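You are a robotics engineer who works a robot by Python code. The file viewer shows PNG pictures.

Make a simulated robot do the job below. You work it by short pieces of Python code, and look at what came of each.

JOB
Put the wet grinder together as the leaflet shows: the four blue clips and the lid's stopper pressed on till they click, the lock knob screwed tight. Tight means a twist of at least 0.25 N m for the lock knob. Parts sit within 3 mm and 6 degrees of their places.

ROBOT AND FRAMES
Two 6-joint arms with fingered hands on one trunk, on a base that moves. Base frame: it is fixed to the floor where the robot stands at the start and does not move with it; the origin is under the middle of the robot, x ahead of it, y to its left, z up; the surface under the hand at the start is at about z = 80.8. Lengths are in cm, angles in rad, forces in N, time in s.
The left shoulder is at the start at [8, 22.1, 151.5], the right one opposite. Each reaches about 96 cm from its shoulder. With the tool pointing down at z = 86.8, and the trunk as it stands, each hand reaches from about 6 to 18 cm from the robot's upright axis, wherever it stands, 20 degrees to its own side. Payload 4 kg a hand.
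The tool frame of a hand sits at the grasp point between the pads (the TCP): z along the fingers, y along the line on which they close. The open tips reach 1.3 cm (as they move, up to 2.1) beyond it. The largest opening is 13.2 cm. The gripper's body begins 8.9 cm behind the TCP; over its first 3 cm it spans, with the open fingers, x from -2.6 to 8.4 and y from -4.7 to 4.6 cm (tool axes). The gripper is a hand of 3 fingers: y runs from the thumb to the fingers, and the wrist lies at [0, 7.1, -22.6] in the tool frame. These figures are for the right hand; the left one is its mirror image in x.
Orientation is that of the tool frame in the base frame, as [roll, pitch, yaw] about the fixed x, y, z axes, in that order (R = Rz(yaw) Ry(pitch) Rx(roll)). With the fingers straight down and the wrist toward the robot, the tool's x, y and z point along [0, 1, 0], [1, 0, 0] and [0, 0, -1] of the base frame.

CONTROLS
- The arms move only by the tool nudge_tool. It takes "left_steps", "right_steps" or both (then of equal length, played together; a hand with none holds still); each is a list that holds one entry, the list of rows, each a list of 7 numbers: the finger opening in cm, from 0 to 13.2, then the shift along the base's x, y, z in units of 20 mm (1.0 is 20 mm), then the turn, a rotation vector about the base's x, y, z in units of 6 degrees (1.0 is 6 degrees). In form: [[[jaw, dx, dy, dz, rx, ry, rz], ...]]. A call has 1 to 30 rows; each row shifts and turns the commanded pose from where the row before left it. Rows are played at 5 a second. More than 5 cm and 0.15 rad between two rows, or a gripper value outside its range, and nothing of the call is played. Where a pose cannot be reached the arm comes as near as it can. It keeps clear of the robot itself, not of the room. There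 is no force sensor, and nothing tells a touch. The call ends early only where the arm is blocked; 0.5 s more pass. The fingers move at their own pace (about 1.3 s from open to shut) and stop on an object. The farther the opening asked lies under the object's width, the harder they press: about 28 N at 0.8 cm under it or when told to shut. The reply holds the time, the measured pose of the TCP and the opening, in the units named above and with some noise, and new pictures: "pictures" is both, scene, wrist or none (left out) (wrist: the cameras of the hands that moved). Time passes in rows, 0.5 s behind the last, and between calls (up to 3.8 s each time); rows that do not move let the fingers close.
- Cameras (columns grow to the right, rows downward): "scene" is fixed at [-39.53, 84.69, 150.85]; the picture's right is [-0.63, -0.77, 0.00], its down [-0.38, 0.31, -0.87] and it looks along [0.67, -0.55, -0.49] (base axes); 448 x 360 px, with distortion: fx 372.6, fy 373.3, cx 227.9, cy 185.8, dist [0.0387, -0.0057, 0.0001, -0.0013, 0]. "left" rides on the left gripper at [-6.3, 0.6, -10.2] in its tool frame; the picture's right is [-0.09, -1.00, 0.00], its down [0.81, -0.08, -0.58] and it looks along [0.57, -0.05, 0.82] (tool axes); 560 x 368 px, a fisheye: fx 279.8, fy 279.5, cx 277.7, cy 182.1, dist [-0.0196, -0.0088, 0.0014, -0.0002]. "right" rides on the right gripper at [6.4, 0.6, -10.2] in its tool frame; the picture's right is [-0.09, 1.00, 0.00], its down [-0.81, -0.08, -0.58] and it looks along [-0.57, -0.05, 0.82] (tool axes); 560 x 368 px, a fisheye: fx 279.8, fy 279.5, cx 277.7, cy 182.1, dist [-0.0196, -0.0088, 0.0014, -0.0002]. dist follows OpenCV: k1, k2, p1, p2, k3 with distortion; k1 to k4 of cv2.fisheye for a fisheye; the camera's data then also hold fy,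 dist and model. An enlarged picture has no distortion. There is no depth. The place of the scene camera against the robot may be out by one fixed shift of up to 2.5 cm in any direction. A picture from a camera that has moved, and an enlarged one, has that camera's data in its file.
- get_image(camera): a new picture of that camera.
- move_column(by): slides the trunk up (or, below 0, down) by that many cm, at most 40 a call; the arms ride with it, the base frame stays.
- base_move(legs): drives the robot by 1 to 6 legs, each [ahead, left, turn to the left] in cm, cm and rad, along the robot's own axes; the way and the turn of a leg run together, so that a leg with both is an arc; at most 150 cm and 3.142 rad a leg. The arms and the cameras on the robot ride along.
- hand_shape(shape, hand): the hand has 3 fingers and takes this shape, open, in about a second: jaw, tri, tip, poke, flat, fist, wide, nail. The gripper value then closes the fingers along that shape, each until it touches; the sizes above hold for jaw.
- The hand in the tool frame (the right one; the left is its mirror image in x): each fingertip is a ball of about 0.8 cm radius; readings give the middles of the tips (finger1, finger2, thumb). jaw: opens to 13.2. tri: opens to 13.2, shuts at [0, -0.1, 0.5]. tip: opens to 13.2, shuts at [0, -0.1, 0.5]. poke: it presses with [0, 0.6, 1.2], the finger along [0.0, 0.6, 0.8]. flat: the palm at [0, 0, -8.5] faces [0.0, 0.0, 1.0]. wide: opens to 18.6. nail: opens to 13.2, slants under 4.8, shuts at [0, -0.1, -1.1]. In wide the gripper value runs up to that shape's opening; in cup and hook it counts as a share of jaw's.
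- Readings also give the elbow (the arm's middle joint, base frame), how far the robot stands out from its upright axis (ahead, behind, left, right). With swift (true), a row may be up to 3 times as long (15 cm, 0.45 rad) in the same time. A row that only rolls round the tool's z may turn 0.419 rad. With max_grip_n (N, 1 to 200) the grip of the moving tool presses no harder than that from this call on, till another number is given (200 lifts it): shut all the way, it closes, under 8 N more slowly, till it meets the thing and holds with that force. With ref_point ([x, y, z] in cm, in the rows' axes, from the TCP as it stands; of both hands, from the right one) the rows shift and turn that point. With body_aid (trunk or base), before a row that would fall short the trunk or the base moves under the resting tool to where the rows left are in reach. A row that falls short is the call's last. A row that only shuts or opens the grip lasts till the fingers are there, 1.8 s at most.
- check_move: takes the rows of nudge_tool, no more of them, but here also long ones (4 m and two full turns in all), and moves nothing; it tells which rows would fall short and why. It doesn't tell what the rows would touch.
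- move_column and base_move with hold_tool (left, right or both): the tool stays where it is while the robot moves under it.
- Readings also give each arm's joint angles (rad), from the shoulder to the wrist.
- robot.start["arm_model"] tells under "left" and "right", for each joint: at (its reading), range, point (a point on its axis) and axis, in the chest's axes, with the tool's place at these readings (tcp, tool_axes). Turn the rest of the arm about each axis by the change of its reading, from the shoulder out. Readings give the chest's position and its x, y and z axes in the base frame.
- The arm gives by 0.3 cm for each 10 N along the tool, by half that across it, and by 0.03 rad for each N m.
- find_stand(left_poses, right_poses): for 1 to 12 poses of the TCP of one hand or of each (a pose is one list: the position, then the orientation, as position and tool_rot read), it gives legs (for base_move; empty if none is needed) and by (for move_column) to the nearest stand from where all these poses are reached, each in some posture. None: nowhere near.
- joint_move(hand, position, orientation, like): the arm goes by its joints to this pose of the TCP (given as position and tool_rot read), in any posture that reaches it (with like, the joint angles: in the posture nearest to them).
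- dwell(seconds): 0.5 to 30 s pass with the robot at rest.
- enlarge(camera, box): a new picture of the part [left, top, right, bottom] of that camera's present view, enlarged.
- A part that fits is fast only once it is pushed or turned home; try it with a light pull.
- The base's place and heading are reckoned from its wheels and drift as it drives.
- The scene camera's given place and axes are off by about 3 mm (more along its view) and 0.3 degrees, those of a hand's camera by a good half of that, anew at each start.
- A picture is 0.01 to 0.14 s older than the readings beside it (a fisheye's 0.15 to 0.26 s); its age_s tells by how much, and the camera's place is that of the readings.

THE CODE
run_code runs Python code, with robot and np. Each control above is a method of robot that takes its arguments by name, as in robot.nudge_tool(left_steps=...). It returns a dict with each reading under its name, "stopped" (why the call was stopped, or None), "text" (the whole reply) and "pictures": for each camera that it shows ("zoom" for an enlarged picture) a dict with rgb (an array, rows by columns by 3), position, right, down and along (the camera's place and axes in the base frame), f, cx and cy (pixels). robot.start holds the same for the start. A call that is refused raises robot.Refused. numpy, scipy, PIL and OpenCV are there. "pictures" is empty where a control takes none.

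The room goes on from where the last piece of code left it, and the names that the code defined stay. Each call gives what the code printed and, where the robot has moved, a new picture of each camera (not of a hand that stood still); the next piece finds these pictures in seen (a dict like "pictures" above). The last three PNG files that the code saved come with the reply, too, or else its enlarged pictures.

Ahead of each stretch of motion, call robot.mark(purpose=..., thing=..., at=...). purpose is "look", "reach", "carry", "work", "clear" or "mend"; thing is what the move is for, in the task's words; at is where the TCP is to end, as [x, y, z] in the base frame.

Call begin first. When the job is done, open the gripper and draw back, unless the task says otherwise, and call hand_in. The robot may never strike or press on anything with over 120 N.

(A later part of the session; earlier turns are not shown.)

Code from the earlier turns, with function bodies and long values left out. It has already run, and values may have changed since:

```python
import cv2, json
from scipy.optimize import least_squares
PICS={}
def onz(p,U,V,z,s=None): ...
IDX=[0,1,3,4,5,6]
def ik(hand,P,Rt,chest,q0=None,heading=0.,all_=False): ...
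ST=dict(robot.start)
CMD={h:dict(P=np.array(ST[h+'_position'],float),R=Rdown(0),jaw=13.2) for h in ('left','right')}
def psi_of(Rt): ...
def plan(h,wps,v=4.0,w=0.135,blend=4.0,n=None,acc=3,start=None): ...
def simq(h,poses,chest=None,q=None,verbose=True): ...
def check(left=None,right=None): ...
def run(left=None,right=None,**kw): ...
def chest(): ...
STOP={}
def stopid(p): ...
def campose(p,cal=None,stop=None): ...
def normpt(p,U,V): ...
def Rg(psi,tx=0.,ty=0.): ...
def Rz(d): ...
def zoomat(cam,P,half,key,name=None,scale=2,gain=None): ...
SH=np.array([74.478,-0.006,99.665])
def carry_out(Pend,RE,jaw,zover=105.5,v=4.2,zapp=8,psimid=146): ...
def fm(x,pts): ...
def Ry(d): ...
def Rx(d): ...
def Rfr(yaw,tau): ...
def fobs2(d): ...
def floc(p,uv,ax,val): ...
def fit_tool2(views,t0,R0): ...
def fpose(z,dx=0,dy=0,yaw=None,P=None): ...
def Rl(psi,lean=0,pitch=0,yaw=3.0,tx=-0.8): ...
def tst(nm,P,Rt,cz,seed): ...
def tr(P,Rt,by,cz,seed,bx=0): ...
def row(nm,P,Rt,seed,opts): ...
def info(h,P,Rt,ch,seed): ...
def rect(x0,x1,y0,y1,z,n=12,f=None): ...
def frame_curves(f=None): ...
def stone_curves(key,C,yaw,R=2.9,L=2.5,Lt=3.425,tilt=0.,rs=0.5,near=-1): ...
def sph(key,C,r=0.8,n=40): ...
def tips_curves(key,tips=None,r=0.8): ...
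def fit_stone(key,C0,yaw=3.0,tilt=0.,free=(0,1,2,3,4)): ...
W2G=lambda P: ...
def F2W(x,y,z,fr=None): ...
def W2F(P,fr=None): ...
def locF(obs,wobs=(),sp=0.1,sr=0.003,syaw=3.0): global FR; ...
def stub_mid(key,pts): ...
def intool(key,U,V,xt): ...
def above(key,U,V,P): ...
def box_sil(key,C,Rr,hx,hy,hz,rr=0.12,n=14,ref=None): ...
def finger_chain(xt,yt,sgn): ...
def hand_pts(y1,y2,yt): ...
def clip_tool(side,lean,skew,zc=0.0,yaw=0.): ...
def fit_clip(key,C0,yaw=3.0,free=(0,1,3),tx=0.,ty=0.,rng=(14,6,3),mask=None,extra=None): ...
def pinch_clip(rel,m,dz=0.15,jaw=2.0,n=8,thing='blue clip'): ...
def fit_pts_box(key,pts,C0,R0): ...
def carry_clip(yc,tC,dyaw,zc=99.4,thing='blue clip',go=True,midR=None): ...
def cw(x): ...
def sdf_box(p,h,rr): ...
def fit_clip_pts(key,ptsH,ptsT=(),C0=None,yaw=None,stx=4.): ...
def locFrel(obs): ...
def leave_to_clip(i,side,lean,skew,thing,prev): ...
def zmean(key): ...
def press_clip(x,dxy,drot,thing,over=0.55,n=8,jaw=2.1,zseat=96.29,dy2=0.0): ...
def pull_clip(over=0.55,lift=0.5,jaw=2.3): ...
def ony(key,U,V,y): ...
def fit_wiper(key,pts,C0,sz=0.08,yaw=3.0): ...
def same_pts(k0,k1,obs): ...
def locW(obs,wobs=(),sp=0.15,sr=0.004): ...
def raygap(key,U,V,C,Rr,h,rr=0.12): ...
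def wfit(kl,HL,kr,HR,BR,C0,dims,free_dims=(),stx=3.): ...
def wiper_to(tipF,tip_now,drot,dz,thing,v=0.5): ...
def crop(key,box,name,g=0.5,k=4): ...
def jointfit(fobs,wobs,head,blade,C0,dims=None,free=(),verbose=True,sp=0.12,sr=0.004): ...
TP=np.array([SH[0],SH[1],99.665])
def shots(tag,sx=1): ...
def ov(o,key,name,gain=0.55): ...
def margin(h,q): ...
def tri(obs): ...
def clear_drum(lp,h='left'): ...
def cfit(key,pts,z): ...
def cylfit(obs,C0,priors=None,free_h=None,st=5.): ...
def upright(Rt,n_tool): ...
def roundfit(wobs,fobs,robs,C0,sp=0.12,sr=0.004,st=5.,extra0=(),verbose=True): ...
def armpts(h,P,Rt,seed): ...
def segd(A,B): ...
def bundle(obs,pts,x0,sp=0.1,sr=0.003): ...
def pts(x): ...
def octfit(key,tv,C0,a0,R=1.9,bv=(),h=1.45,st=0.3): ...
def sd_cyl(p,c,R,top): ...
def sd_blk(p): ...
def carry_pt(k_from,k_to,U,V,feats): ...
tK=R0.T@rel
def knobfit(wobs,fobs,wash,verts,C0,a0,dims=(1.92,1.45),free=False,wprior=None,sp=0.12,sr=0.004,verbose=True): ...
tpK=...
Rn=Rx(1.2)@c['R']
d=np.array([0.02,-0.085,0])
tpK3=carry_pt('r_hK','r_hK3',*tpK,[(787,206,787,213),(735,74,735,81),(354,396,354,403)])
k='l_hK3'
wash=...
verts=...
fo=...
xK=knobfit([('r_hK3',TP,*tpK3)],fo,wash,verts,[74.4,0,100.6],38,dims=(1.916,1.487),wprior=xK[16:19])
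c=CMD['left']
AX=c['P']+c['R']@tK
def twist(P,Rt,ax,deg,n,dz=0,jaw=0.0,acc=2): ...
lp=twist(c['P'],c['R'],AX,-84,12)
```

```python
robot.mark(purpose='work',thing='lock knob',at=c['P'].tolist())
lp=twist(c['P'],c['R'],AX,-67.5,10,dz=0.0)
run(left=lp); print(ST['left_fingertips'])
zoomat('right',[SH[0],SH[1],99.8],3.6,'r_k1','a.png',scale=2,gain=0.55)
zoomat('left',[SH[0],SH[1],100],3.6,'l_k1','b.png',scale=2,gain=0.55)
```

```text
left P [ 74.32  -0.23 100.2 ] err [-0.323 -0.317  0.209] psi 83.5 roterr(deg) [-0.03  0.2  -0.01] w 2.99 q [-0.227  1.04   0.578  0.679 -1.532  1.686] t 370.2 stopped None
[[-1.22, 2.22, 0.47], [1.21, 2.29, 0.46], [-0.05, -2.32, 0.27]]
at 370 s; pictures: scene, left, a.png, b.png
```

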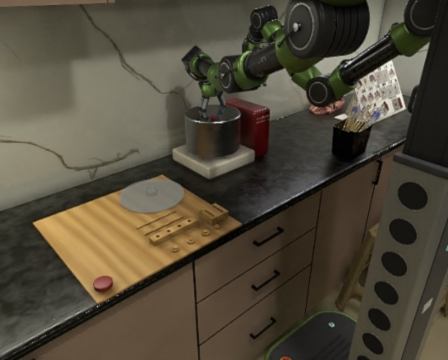

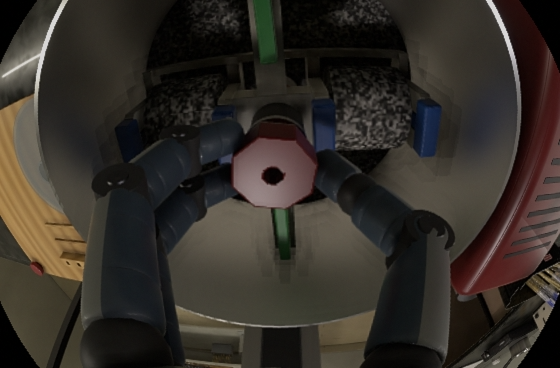

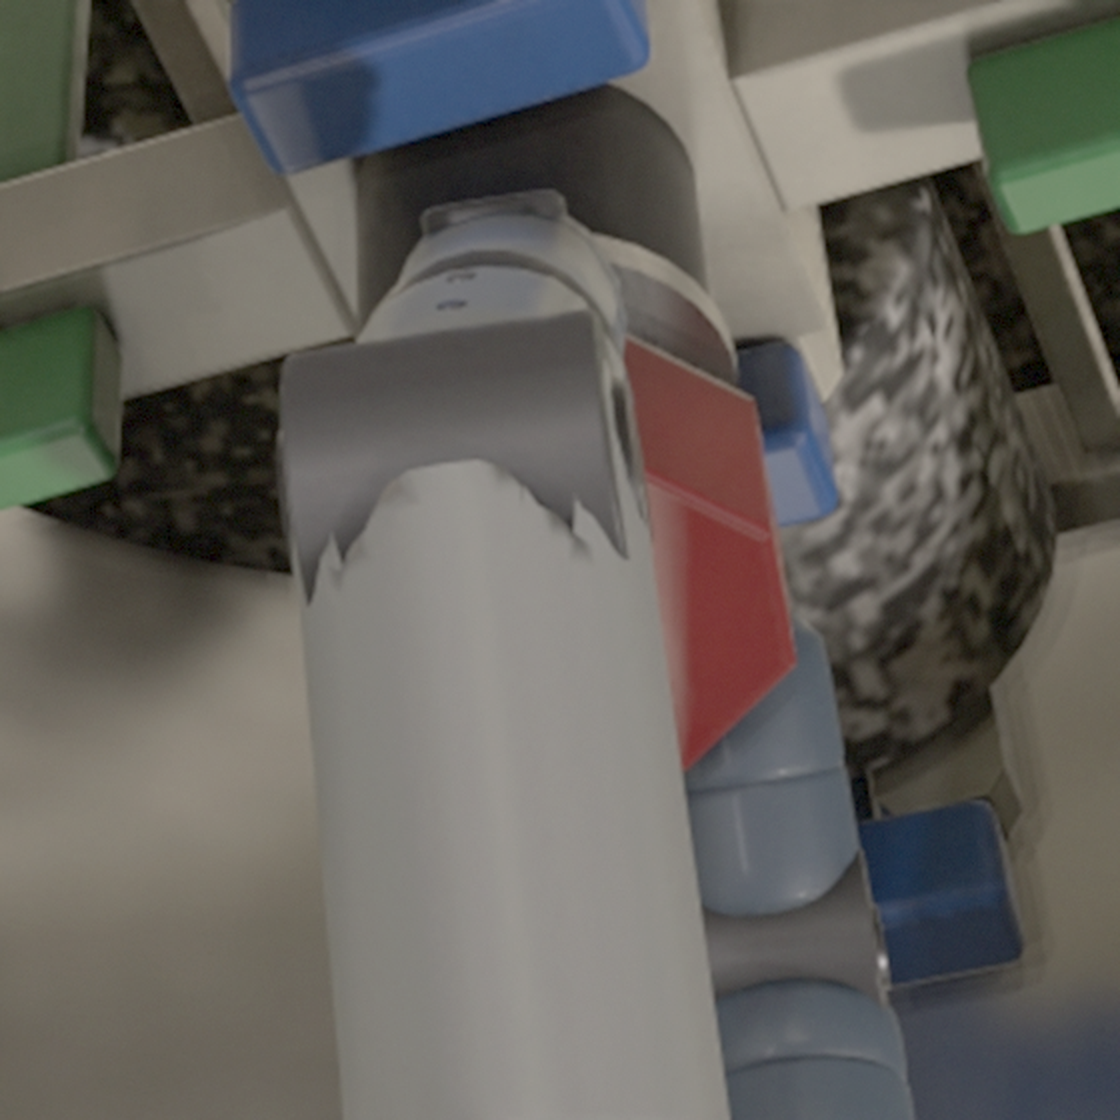

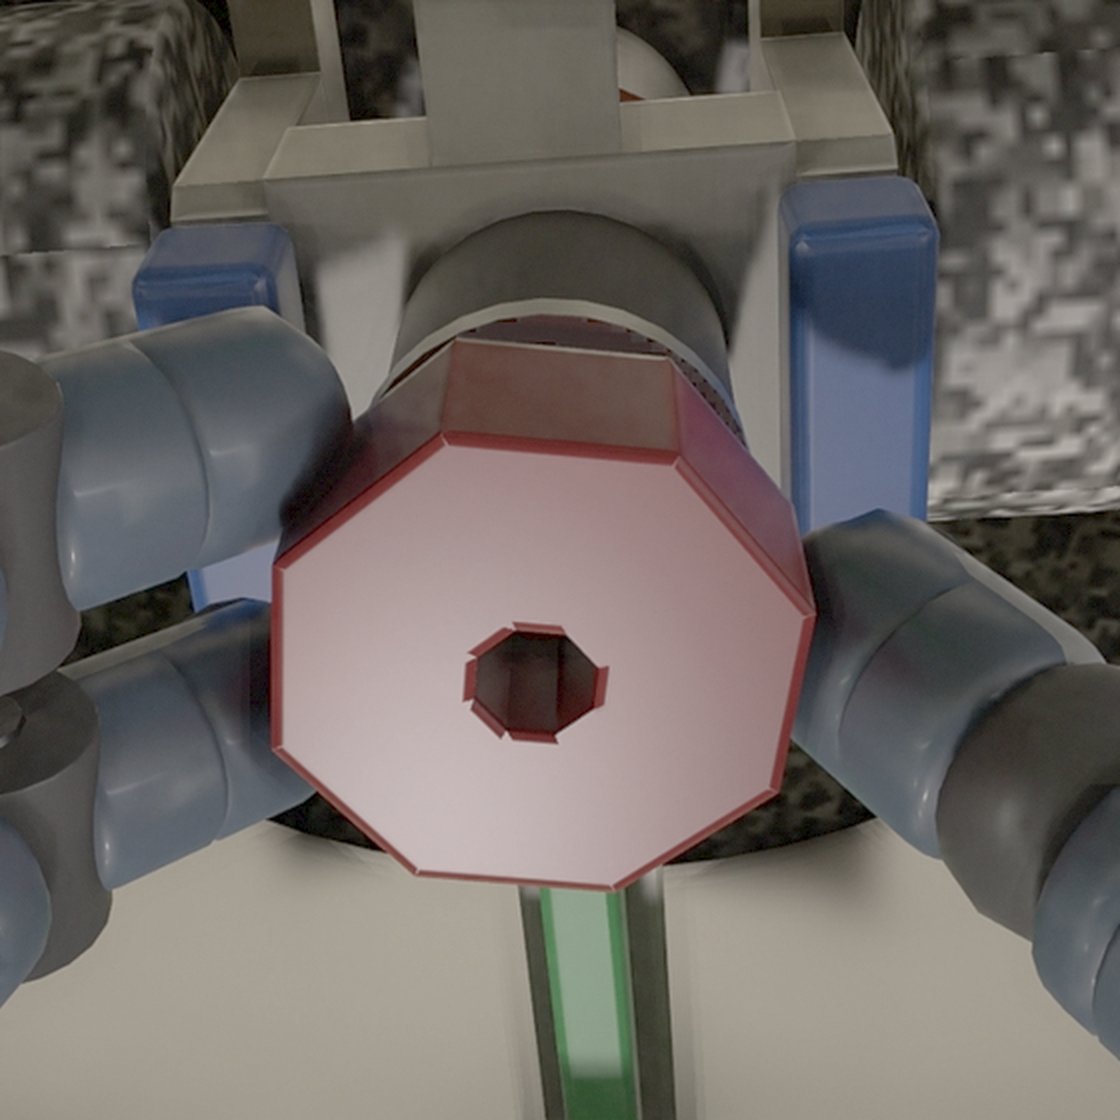

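```python
tv=[(i,U,V) for i,(U,V) in enumerate([(679,456),(442,435),(274,566),(271,748),(414,875),(616,891),(781,792),(817,616)])]
x_,rel=octfit('l_k1',tv,[74.4,0,100.6],-29.5,R=1.916,h=1.487,bv=[(1,455,337),(0,670,357),(7,795,510)],st=3)
c=CMD['left']; PK=np.array([AX[0]+0.02,AX[1]+0.02,100.02])
robot.mark(purpose='work',thing='lock knob (new grip for the next turn)',at=PK.tolist())
def back(jaw=4.6,psi1=151.,P=None,n=5):
    c=CMD['left']; p0=psi_of(c['R']); P=c['P'] if P is None else P
    lp=[(c['P'],c['R'],jaw),(P,Rg(p0),jaw)]
    return lp+[(P,Rg(p0+(psi1-p0)*t),jaw) for t in np.cumsum([1,2,2,2,1][:n])/8.]
lp=back(P=PK); check(left=lp); run(left=lp)
zoomat('right',[SH[0],SH[1],99.8],3.6,'r_k1b','a.png',scale=2,gain=0.55)
zoomat('left',[SH[0],SH[1],100],3.6,'l_k1b','b.png',scale=2,gain=0.55)
```

```text
C [ 74.16   0.15 100.83 -29.13  -0.05  -0.34] res [ 0.01  0.   -0.   -0.   -0.01 -0.    0.01  0.01  0.01  0.   -0.01  0.01 -0.01  0.   -0.   -0.01  0.02  0.01  0.01  0.01 -0.   -0.03] rel [-0.05  0.01  0.52] tool [ 0.05  0.02 -0.52]
every row is in reach
left fingertips at the last pose, as now bent (base frame): [[73.1, 2.0, 99.5], [71.9, -0.1, 99.5], [76.5, -1.2, 99.7]]
left P [74.42 -0.2  99.92] err [-0.198 -0.24  -0.1  ] psi 151.2 roterr(deg) [0.05 0.21 0.23] w 4.63 q [-0.304  0.77   1.093  0.136 -1.175  2.936] t 373.0 stopped None
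at 373 s; pictures: scene, left, a.png, b.png
```

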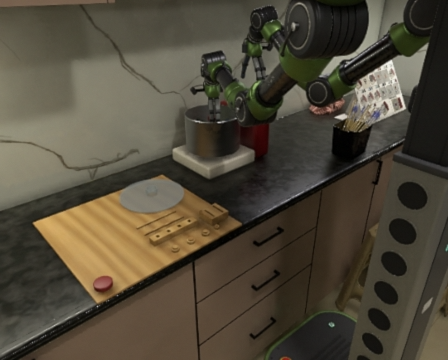

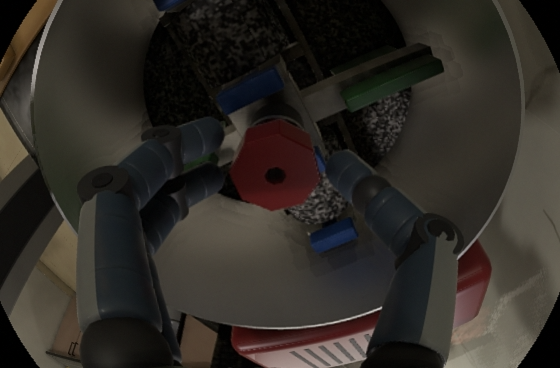

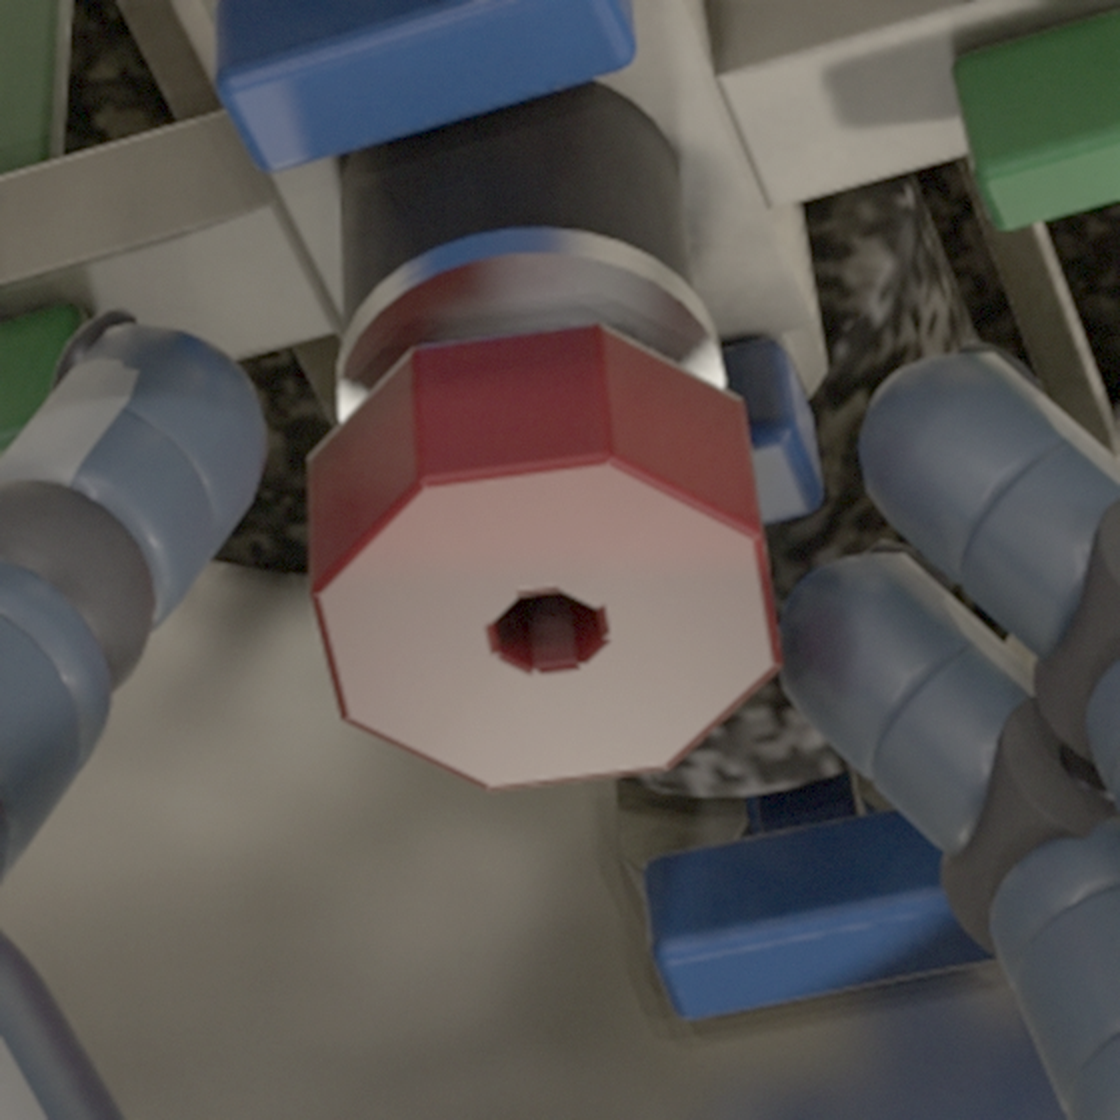

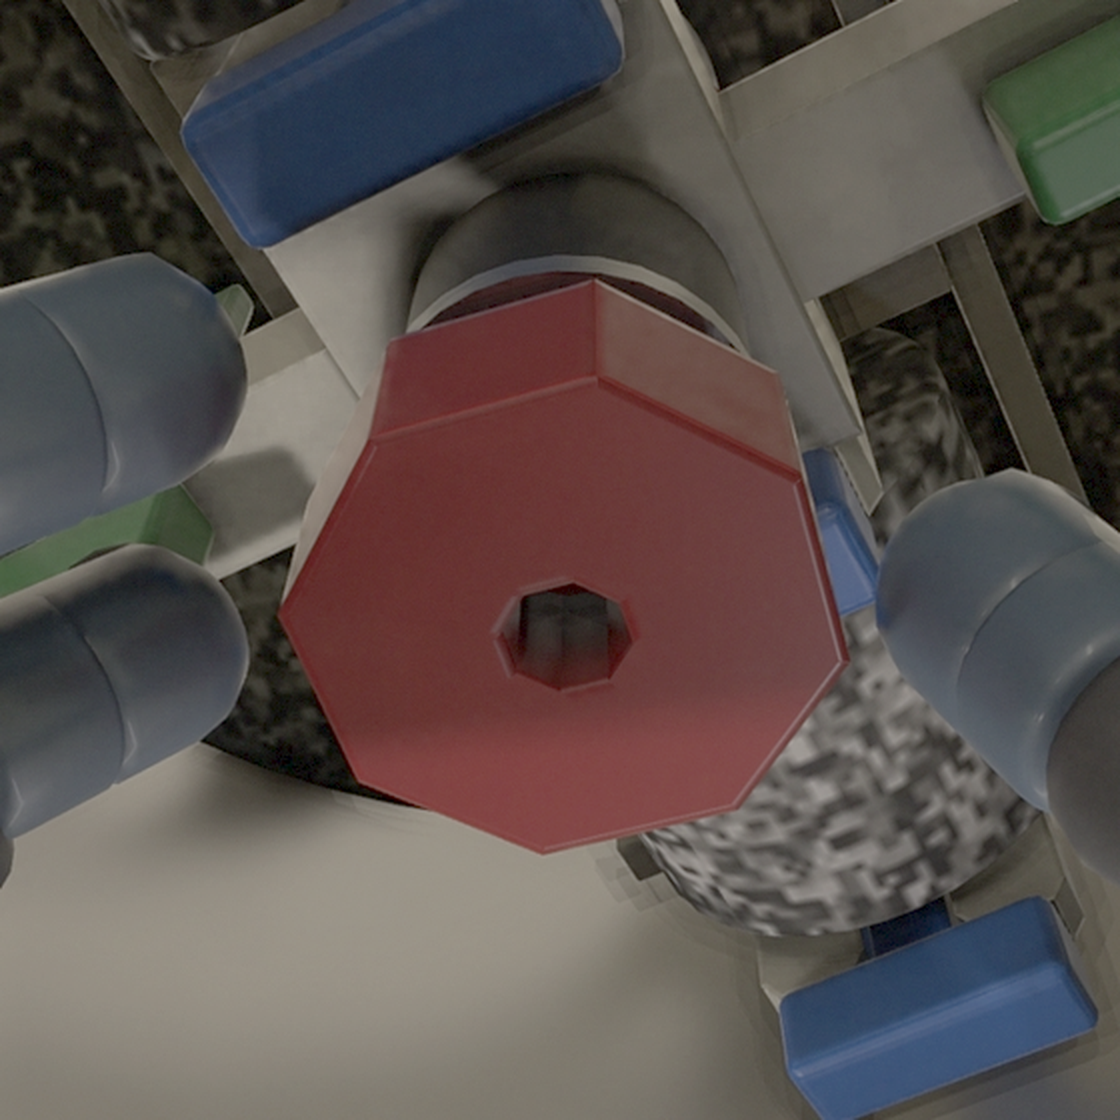

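```python
def kz(key,bg,tv,bv=(),a0=38):
    """knob height and angle from the resting right camera; bg: two hub corners"""
    tp_=carry_pt('r_hK3',key,*tpK3,[(787,213)+bg[0],(735,81)+bg[1]])
    p=PICS[key]; st0=STOP[stopid(PICS['r_hK3'])]; o0,A0=campose(PICS['r_hK3'])
    def f(x):
        o,A=campose(p,None,np.r_[o0-campose(p,None,np.zeros(6))[0],x[2:5]]); r=[]
        W_=[(TP,*tp_)]+[(np.array([SH[0]+0.0+1.916*np.cos(np.radians(x[1]+45*i)),SH[1]+0.035+1.916*np.sin(np.radians(x[1]+45*i)),x[0]-dep]),U,V) for (i,U,V),dep in [(t,0) for t in tv]+[(b,1.487) for b in bv]]
        for j,(P,U,V) in enumerate(W_):
            c=A@(P-o); r+=list((c[:2]/c[2]-normpt(p,U,V))*c[2]/(0.003 if j==0 else 0.015))
        return np.r_[r,x[2:5]/0.01]
    s=least_squares(f,[100.6,a0,0,0,0],x_scale='jac'); print(key,'top z %.3f angle %.1f'%(s.x[0],s.x[1]),'rms %.3f'%(s.fun[2:-3].std()*0.015)); return s.x[:2]
kz('r_hK3',[(787,213),(735,81)],[(i,U,V) for i,(U,V) in enumerate([(423,774),(599,801),(760,738),(809,610),(717,495),(531,466),(368,539),(326,668)])],[(5,524,334),(4,703,362),(6,364,405)])
kz('r_k1b',[(769,206),(717,74)],[(i,U,V) for i,(U,V) in enumerate([(342,718),(488,789),(669,769),(782,665),(758,533),(611,455),(421,481),(313,593)])],[(5,601,324),(4,742,399),(6,414,350),(7,308,460)],a0=15.5)
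for dz in (0,-5,-8,-11):
    s=np.array(ST['left_joint angles']); o=[]
    for ps in range(156,40,-4):
        q,e=ik('left',PK,Rg(ps),chest()+[0,0,dz],q0=s); s=q
        if e<0.05: o.append((ps,round(q[3],2),round(margin('left',q),2)))
    print(dz,o[0],o[1],o[-3:])
```

```text
spread [0. 0.]
r_hK3 top z 100.662 angle 37.9 rms 0.010
spread [0.1 0.3]
r_k1b top z 100.604 angle 15.0 rms 0.014
0 (152, np.float64(1.07), np.float64(0.06)) (148, np.float64(1.06), np.float64(0.14)) [(88, np.float64(0.6), np.float64(0.51)), (84, np.float64(0.52), np.float64(0.49)), (80, np.float64(0.42), np.float64(0.38))]
-5 (152, np.float64(1.15), np.float64(0.05)) (148, np.float64(1.14), np.float64(0.12)) [(76, np.float64(0.55), np.float64(0.34)), (72, np.float64(0.46), np.float64(0.33)), (68, np.float64(0.29), np.float64(0.26))]
-8 (152, np.float64(1.18), np.float64(0.04)) (148, np.float64(1.17), np.float64(0.11)) [(72, np.float64(0.55), np.float64(0.26)), (68, np.float64(0.46), np.float64(0.26)), (64, np.float64(0.3), np.float64(0.27))]
-11 (152, np.float64(1.2), np.float64(0.03)) (148, np.float64(1.2), np.float64(0.1)) [(68, np.float64(0.53), np.float64(0.2)), (64, np.float64(0.44), np.float64(0.19)), (60, np.float64(0.21), np.float64(0.18))]
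at 373 s; pictures: none, as the robot has not moved
```

```python
def stroke(n=8,deg=67.5,dz=-0.055,jaw=4.6,grip_rows=2):
    c=CMD['left']; P=c['P']; p0=psi_of(c['R'])
    w=np.minimum(1,np.minimum((np.arange(n)+1)/2.,(n-np.arange(n))/2.)); tt=np.cumsum(w)/w.sum()
    lp=[(P,Rg(p0),0.0)]*grip_rows+[(P,Rg(p0-deg*t),0.0) for t in tt]+[(P,Rg(p0-deg),0.0)]
    P2=P+[0,0,dz]
    lp+=[(P,Rg(p0-deg),jaw),(P2,Rg(p0-deg),jaw)]+[(P2,Rg(p0-deg+deg*t),jaw) for t in np.cumsum([1,2,2,2,1])/8.]
    return lp
robot.mark(purpose='work',thing='lock knob',at=PK.tolist())
for i in (2,3,4):
    run(left=stroke(),max_grip_n=10)
    zoomat('right',[SH[0],SH[1],99.8],3.6,'r_k%d'%i,'k%d.png'%i,scale=2,gain=0.55)
    if ST['stopped']: break
```

```text
left P [74.4  -0.13 99.86] err [-0.218 -0.17  -0.105] psi 150.9 roterr(deg) [-0.27 -0.02 -0.06] w 4.53 q [-0.302  0.77   1.093  0.145 -1.171  2.929] t 378.6 stopped None
left P [74.4  -0.08 99.85] err [-0.218 -0.12  -0.06 ] psi 151.2 roterr(deg) [-0.02 -0.03  0.23] w 4.59 q [-0.304  0.77   1.091  0.138 -1.173  2.932] t 384.5 stopped None
left P [74.44 -0.05 99.83] err [-0.178 -0.09  -0.025] psi 151.3 roterr(deg) [0.05 0.34 0.28] w 4.59 q [-0.304  0.77   1.086  0.138 -1.171  2.936] t 390.5 stopped None
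at 391 s; pictures: scene, k2.png, k3.png, k4.png
```

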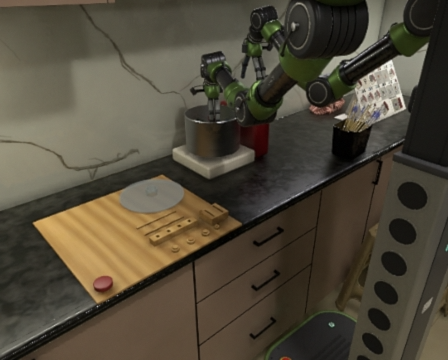

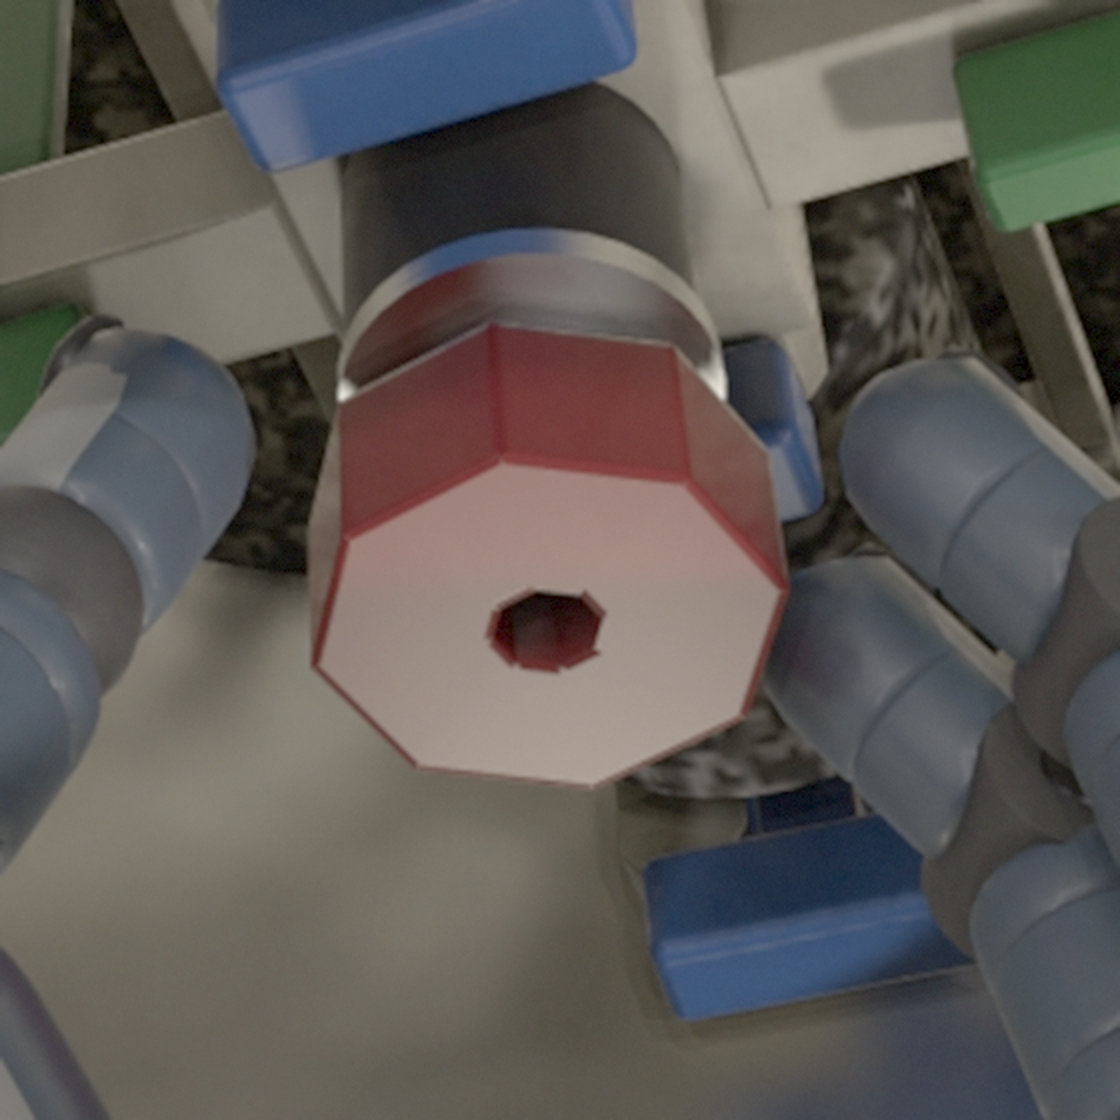

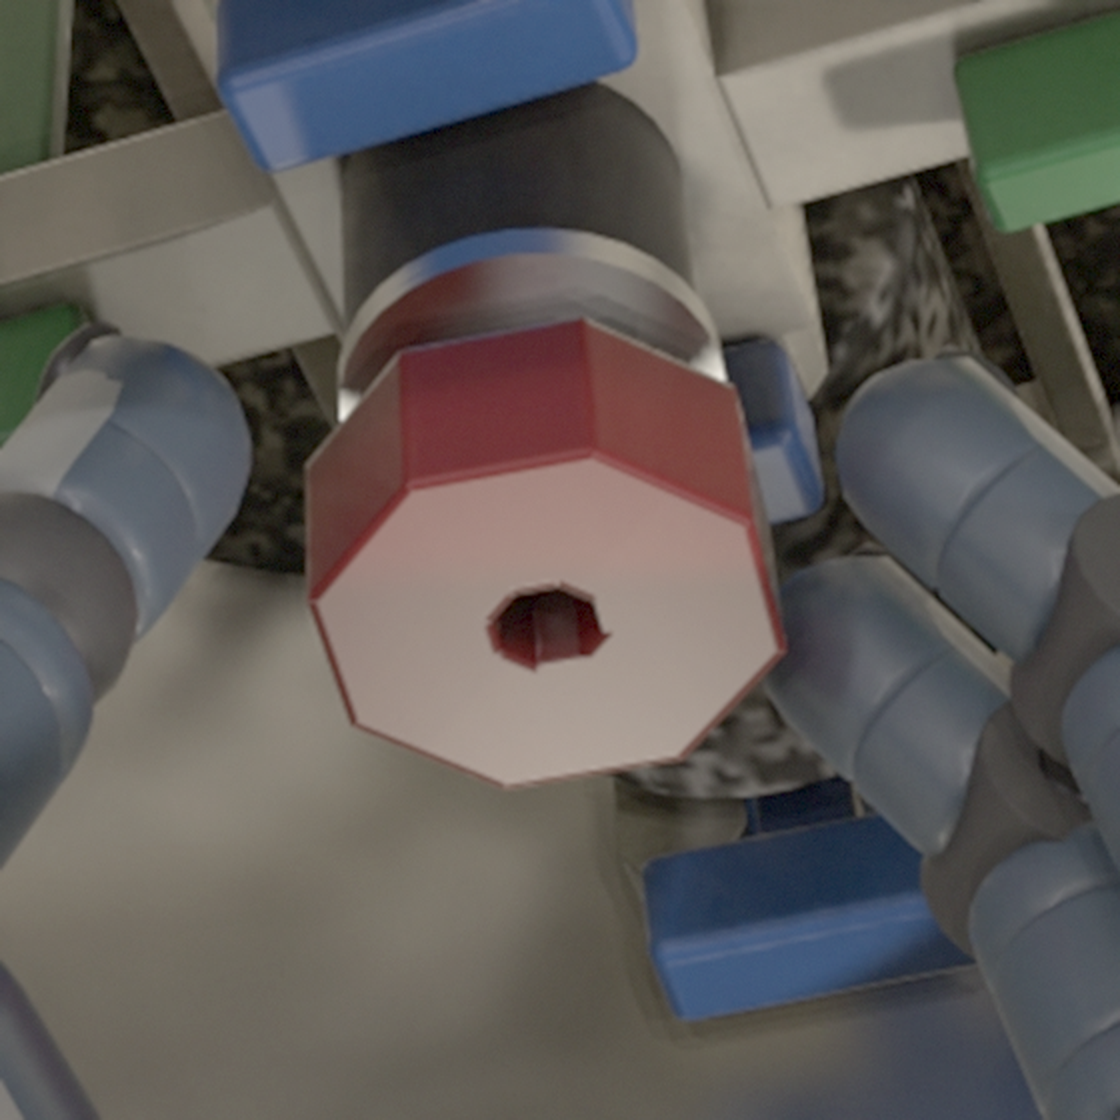

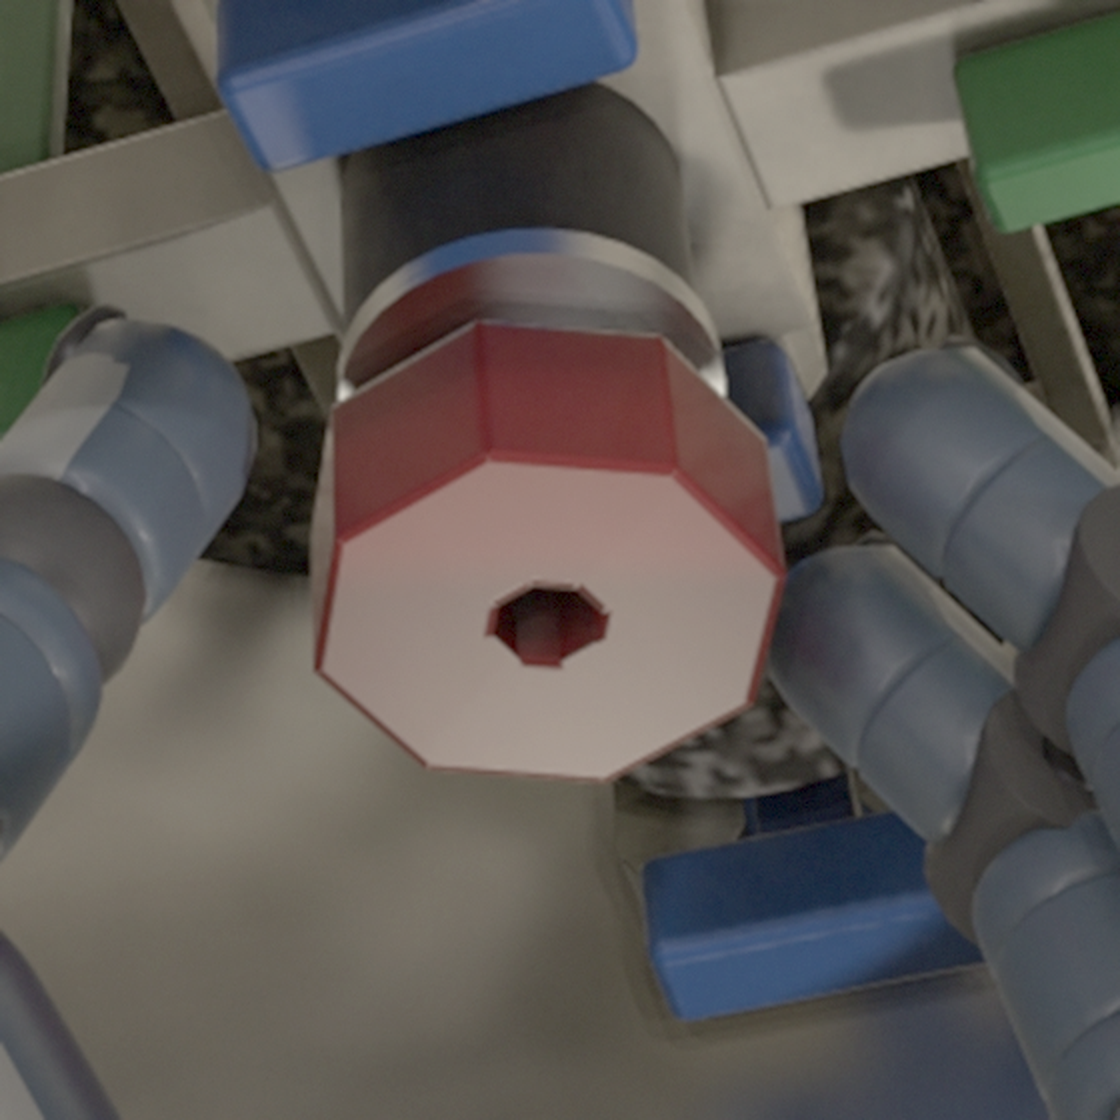

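```python
kz('r_k4',[(769,207),(717,75)],[(i,U,V) for i,(U,V) in enumerate([(426,768),(606,782),(756,704),(786,573),(677,466),(489,453),(338,541),(314,669)])],[(5,478,321),(4,662,336),(6,333,405)],a0=42)
def rng_for(tx,ty,dz):
    s=np.array(ST['left_joint angles']); o=[]
    q,e=ik('left',PK,Rg(120,tx,ty),chest()+[0,0,dz],q0=s); q0=q
    lim=[]
    for step in (3,-3):
        s=q0; ps=120
        while True:
            q,e=ik('left',PK,Rg(ps+step,tx,ty),chest()+[0,0,dz],q0=s)
            if e>0.05 or margin('left',q)<0.05 or q[3]<0.5: break
            s=q; ps+=step
        lim.append((ps,s[IDX].round(2)))
    return lim
for dz in (0,-8):
    for tx,ty in ((0,0),(0,8),(0,-8),(0,14),(0,-14),(0,-20),(0,20),(5,-14),(-5,-14),(5,14),(-5,14)):
        l=rng_for(tx,ty,dz); print(dz,tx,ty,l[0][0],l[1][0],'range',l[0][0]-l[1][0],l[1][1])
```

```text
spread [0.1 0.4]
r_k4 top z 100.526 angle 43.2 rms 0.011
0 0 0 150 84 range 66 [-0.21  1.06  0.52  0.7  -1.51  1.66]
0 0 8 153 108 range 45 [-0.2   1.05  0.53  0.68 -1.35  2.07]
0 0 -8 150 60 range 90 [-0.2   1.05  0.52  0.71 -1.68  1.24]
0 0 14 153 120 range 33 [-0.19  1.07  0.47  0.69 -1.27  2.25]
0 0 -14 150 48 range 102 [-0.19  1.03  0.56  0.72 -1.76  1.02]
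0 0 -20 150 39 range 111 [-0.17  1.01  0.58  0.74 -1.82  0.82]
0 0 20 120 120 range 0 [-0.17  1.19  0.21  0.78 -1.21  2.18]
0 5 -14 150 54 range 96 [-0.17  1.03  0.53  0.81 -1.72  1.08]
0 -5 -14 150 36 range 114 [-0.21  1.06  0.51  0.61 -1.82  0.83]
0 5 14 153 117 range 36 [-0.17  1.01  0.57  0.78 -1.3   2.19]
0 -5 14 120 120 range 0 [-0.21  1.21  0.21  0.64 -1.19  2.22]
-8 0 0 150 72 range 78 [-0.21  1.16  0.55  0.71 -1.74  1.59]
-8 0 8 150 96 range 54 [-0.2   1.16  0.54  0.7  -1.58  1.98]
-8 0 -8 150 48 range 102 [-0.2   1.16  0.53  0.7  -1.9   1.16]
-8 0 14 147 111 range 36 [-0.19  1.15  0.54  0.71 -1.48  2.23]
-8 0 -14 150 45 range 105 [-0.19  1.06  0.73  0.75 -1.95  1.11]
-8 0 -20 153 45 range 108 [-0.17  0.97  0.89  0.81 -1.94  1.1 ]
-8 0 20 147 120 range 27 [-0.17  1.19  0.45  0.74 -1.41  2.35]
-8 5 -14 153 45 range 108 [-0.17  1.13  0.56  0.81 -1.93  1.07]
-8 -5 -14 150 45 range 105 [-0.21  1.01  0.85  0.69 -1.95  1.14]
-8 5 14 150 105 range 45 [-0.17  1.16  0.51  0.8  -1.51  2.11]
-8 -5 14 150 120 range 30 [-0.21  1.15  0.56  0.6  -1.44  2.39]
at 391 s; pictures: none, as the robot has not moved
```

```python
TX,TY=-4.,-18.; zk=100.526
def kpose(ps,ztop):
    Rt=Rg(ps,TX,TY); return np.array([PK[0],PK[1],ztop-0.745+0.08])-Rt@np.array([0,0.05,0.44]),Rt
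def prof(n,acc=2):
    k=np.arange(n); w=np.minimum(1,np.minimum((k+1)/acc,(n-k)/acc)); return np.cumsum(w)/w.sum()
def turn_rows(p0,deg,z0,n=15): return [kpose(p0-deg*t,z0-0.125*deg*t/360)+(0.0,) for t in prof(n)]
def back_rows(p1,p0,z,n=15,jaw=4.6): return [kpose(p1+(p0-p1)*t,z)+(jaw,) for t in prof(n)]
def stroke2(p0=150.,deg=112.5):
    global zk
    z1=zk-0.125*deg/360
    a=[kpose(p0,zk)+(0.0,)]*2+turn_rows(p0,deg,zk)+[kpose(p0-deg,z1)+(0.0,)]
    b=[kpose(p0-deg,z1)+(4.6,)]*2+back_rows(p0-deg,p0,z1)
    zk=z1; return a,b
pre=plan('left',[kpose(150,zk)+(4.6,)],n=4,acc=2)
a,b=stroke2(); simq('left',pre+a); check(left=pre+a)
for ps in (150,100,40):
    P,Rt=kpose(ps,zk); print(ps,[(P+Rt@np.array(v)).round(2).tolist() for v in ([-1.2,2.2,0.5],[1.2,2.2,0.5],[0,-2.4,0.4],[-6.3,0.6,-10.2])])
print(clear_drum(b))
```

```text
left rows 22 max ik err 0.00 at 18 
 min [-0.409  0.706  0.669 -0.189 -1.843  0.852] 
 max [-0.189  0.976  1.181  0.705 -1.157  2.93 ] 
 end [-0.189  0.976  0.669  0.677 -1.843  0.852]
every row is in reach
left fingertips at the last pose, as now bent (base frame): [[77.6, 0.8, 100.2], [76.2, 2.7, 99.6], [71.9, -2.1, 99.6]]
150 [[73.34, 2.09, 100.28], [72.17, 0.13, 99.54], [76.74, -1.17, 99.69], [76.18, 2.25, 111.9]]
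100 [[75.37, 2.34, 100.28], [73.11, 1.97, 99.54], [75.06, -2.37, 99.69], [77.32, 0.26, 111.9]]
40 [[76.98, 0.54, 100.28], [75.54, 2.31, 99.54], [72.75, -1.54, 99.69], [76.16, -2.19, 111.9]]
[4.1 4.1 4.1 4.1 4.1 4.  4.  4.  4.  4.  4.  4.  3.9 3.9 3.9 3.9 3.9]
at 391 s; pictures: scene
```

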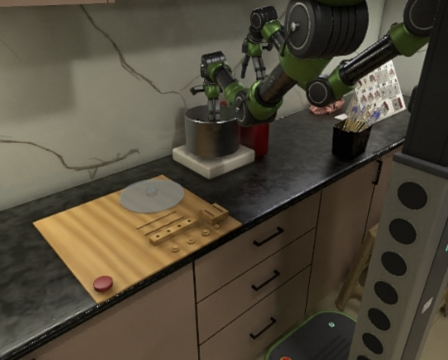

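```python
robot.mark(purpose='work',thing='lock knob',at=a[-1][0].tolist())
run(left=pre+a,max_grip_n=10); print(ST['left_fingertips'])
zoomat('left',[SH[0],SH[1],100],3.6,'l_k5','b.png',scale=2,gain=0.55)
run(left=b)
zoomat('right',[SH[0],SH[1],99.8],3.6,'r_k5','a.png',scale=2,gain=0.55)
zoomat('left',[SH[0],SH[1],100],3.6,'l_k5b','c.png',scale=2,gain=0.55)
```

```text
left P [ 74.27  -0.03 100.21] err [-0.202 -0.129 -0.026] psi 38.2 roterr(deg) [-0.12 -0.05  0.11] w 3.02 q [-0.197  0.949  0.737  0.682 -1.862  0.88 ] t 396.4 stopped None
[[-1.18, 2.22, 0.51], [1.25, 2.27, 0.51], [0.0, -2.25, 0.36]]
left P [ 74.42  -0.35 100.12] err [-0.2   -0.233 -0.116] psi 150.8 roterr(deg) [0.05 0.19 0.22] w 4.57 q [-0.419  0.787  1.047 -0.199 -1.171  2.939] t 401.2 stopped None
at 401 s; pictures: scene, left, b.png, a.png, c.png
```

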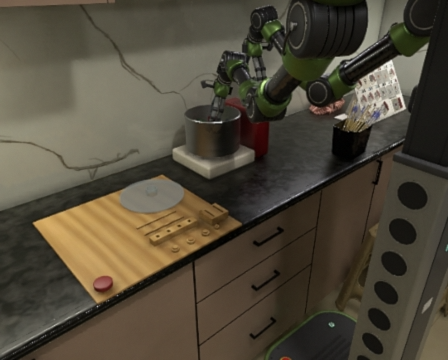

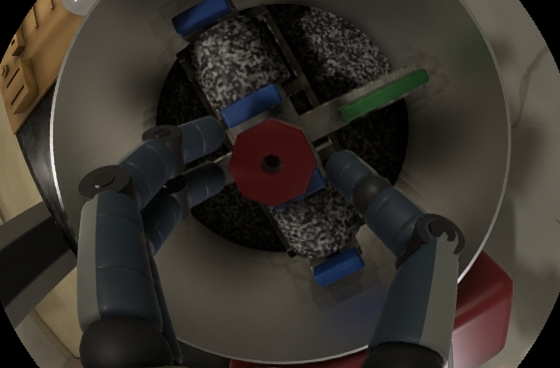

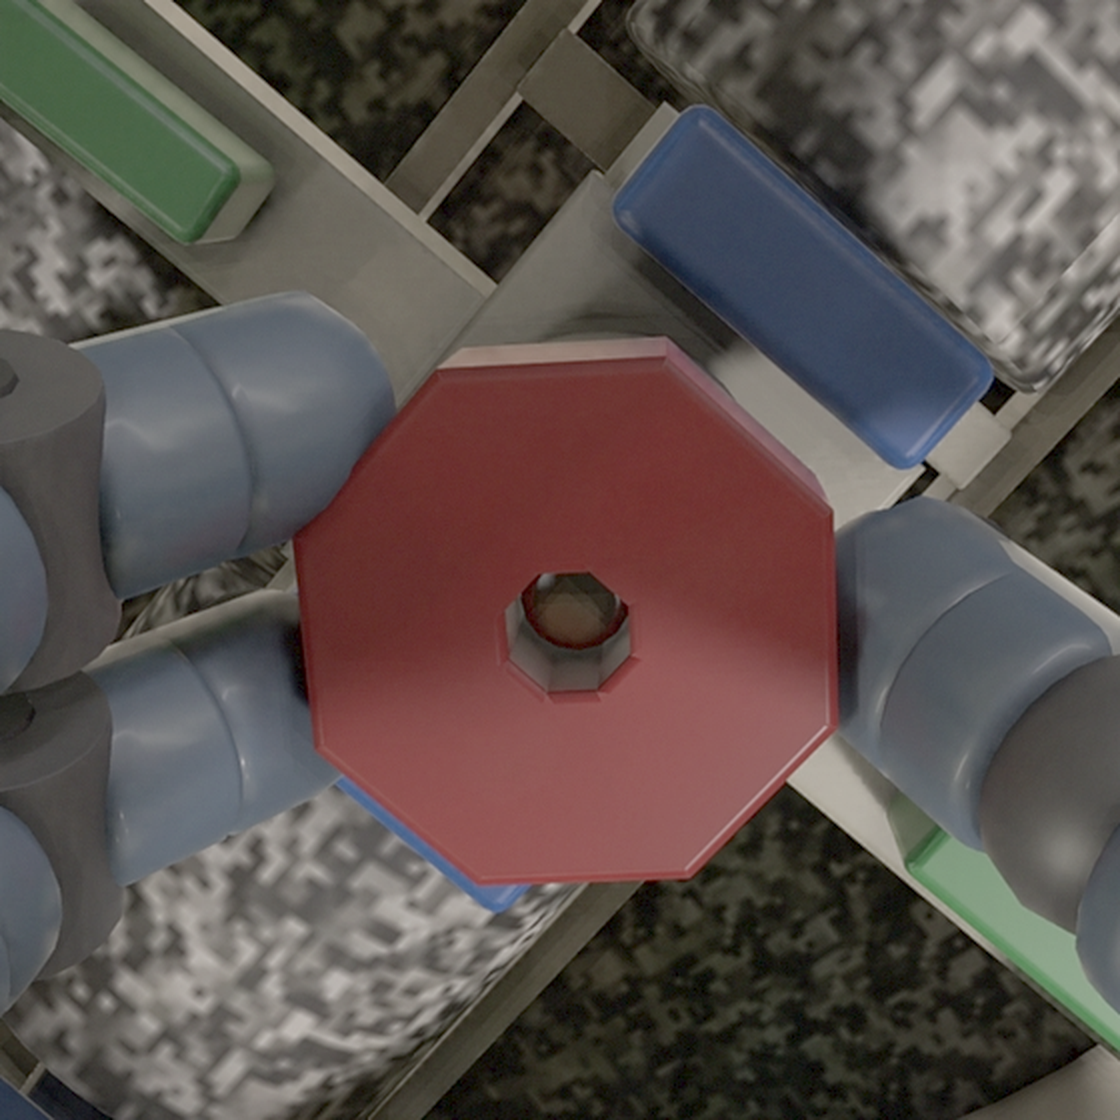

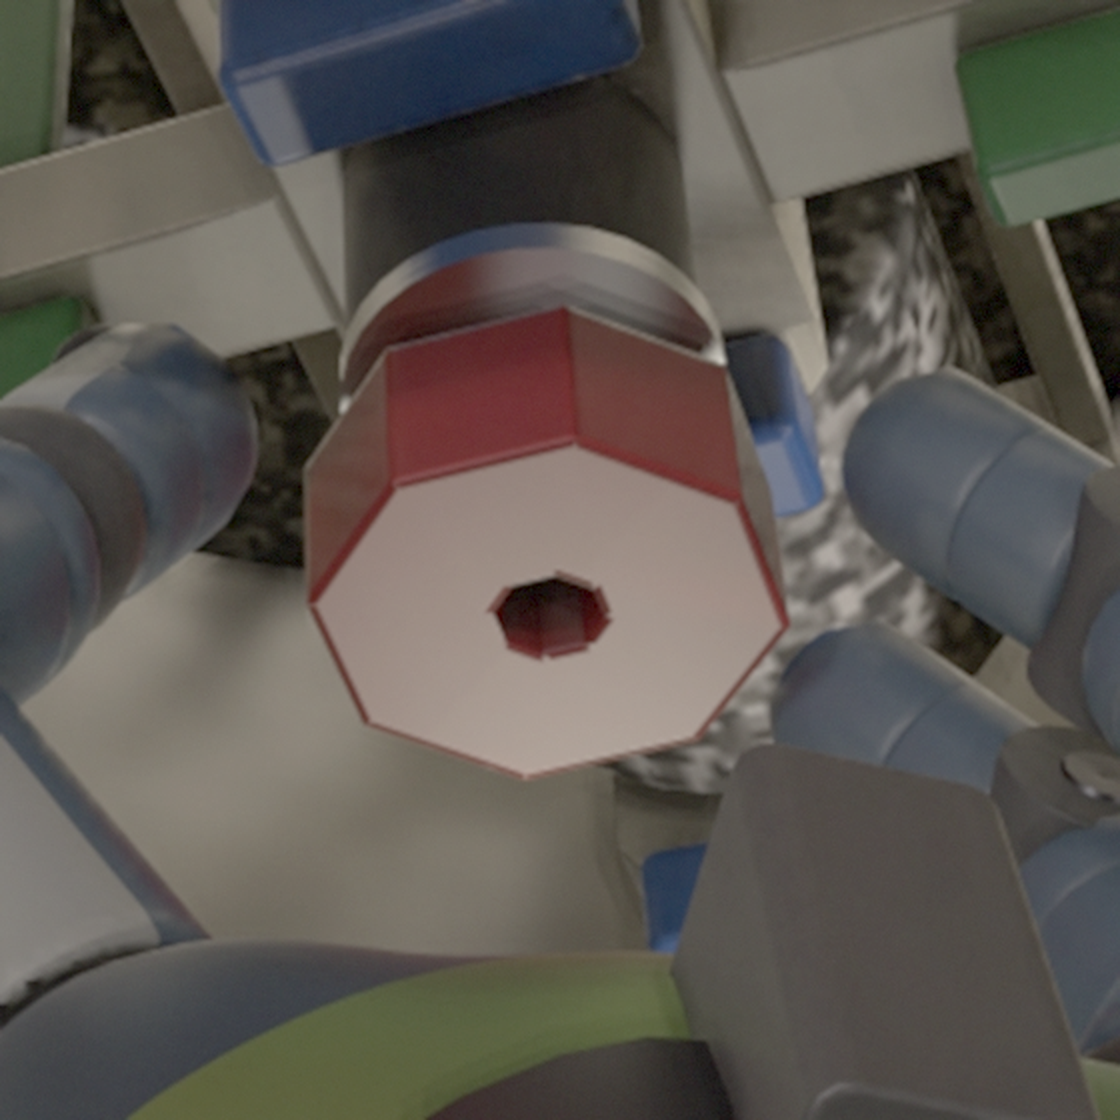

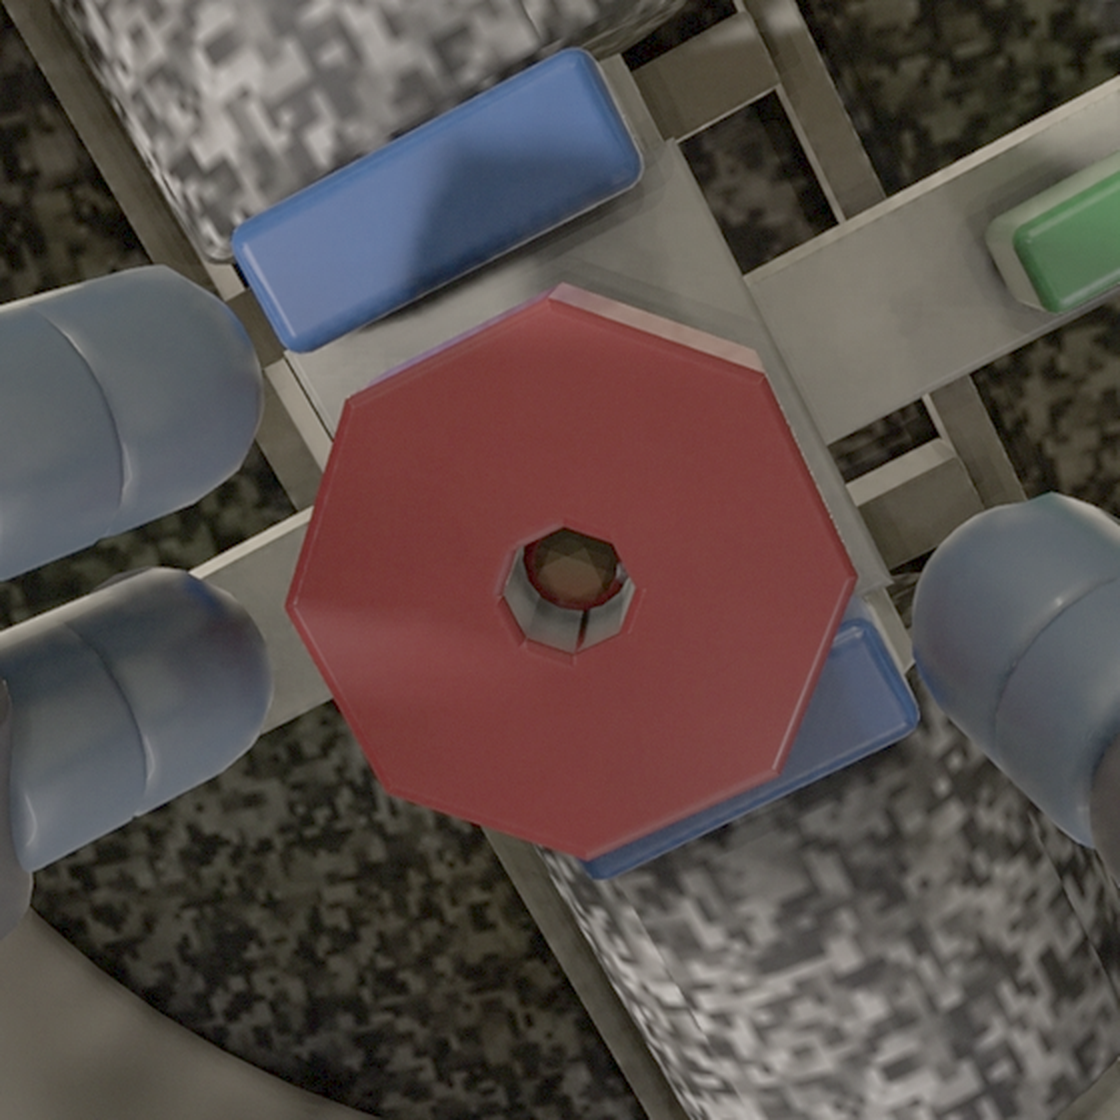

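```python
def kang(key,z=None):
    p=PICS[key]; a=p['rgb'].astype(float); z=zk if z is None else z
    m=((a[...,0]>1.45*a[...,1])&(a[...,0]>1.35*a[...,2])&(a[...,0]>18)).astype(np.uint8)
    m=cv2.morphologyEx(m,cv2.MORPH_OPEN,np.ones((5,5),np.uint8))
    cs,_=cv2.findContours(m,cv2.RETR_EXTERNAL,cv2.CHAIN_APPROX_NONE); c=max(cs,key=cv2.contourArea)[:,0].astype(float)
    Q=np.array([onz(p,u,v,z,1) for u,v in c])[:,:2]
    d=np.roll(Q,-12,0)-np.roll(Q,12,0); th=np.arctan2(d[:,1],d[:,0]); zc=np.exp(8j*th).mean()
    return (np.degrees(np.angle(zc))/8+22.5)%45, abs(zc)
for k in ('l_k1b','l_k5','l_k5b'): print(k,kang(k))
kz('r_k5',[(772,201),(720,69)],[(i,U,V) for i,(U,V) in enumerate([(364,722),(526,778),(700,739),(790,624),(741,499),(577,440),(392,483),(309,604)])],[(5,568,307),(4,727,365),(6,386,351)],a0=21)
```

```text
l_k1b (np.float64(17.228118835876938), np.float64(0.6534378430205263))
l_k5 (np.float64(24.60228257576844), np.float64(0.6656994751319595))
l_k5b (np.float64(24.380807947287437), np.float64(0.7108641663447397))
spread [0.1 0.3]
r_k5 top z 100.503 angle 23.7 rms 0.014
at 401 s; pictures: none, as the robot has not moved
```

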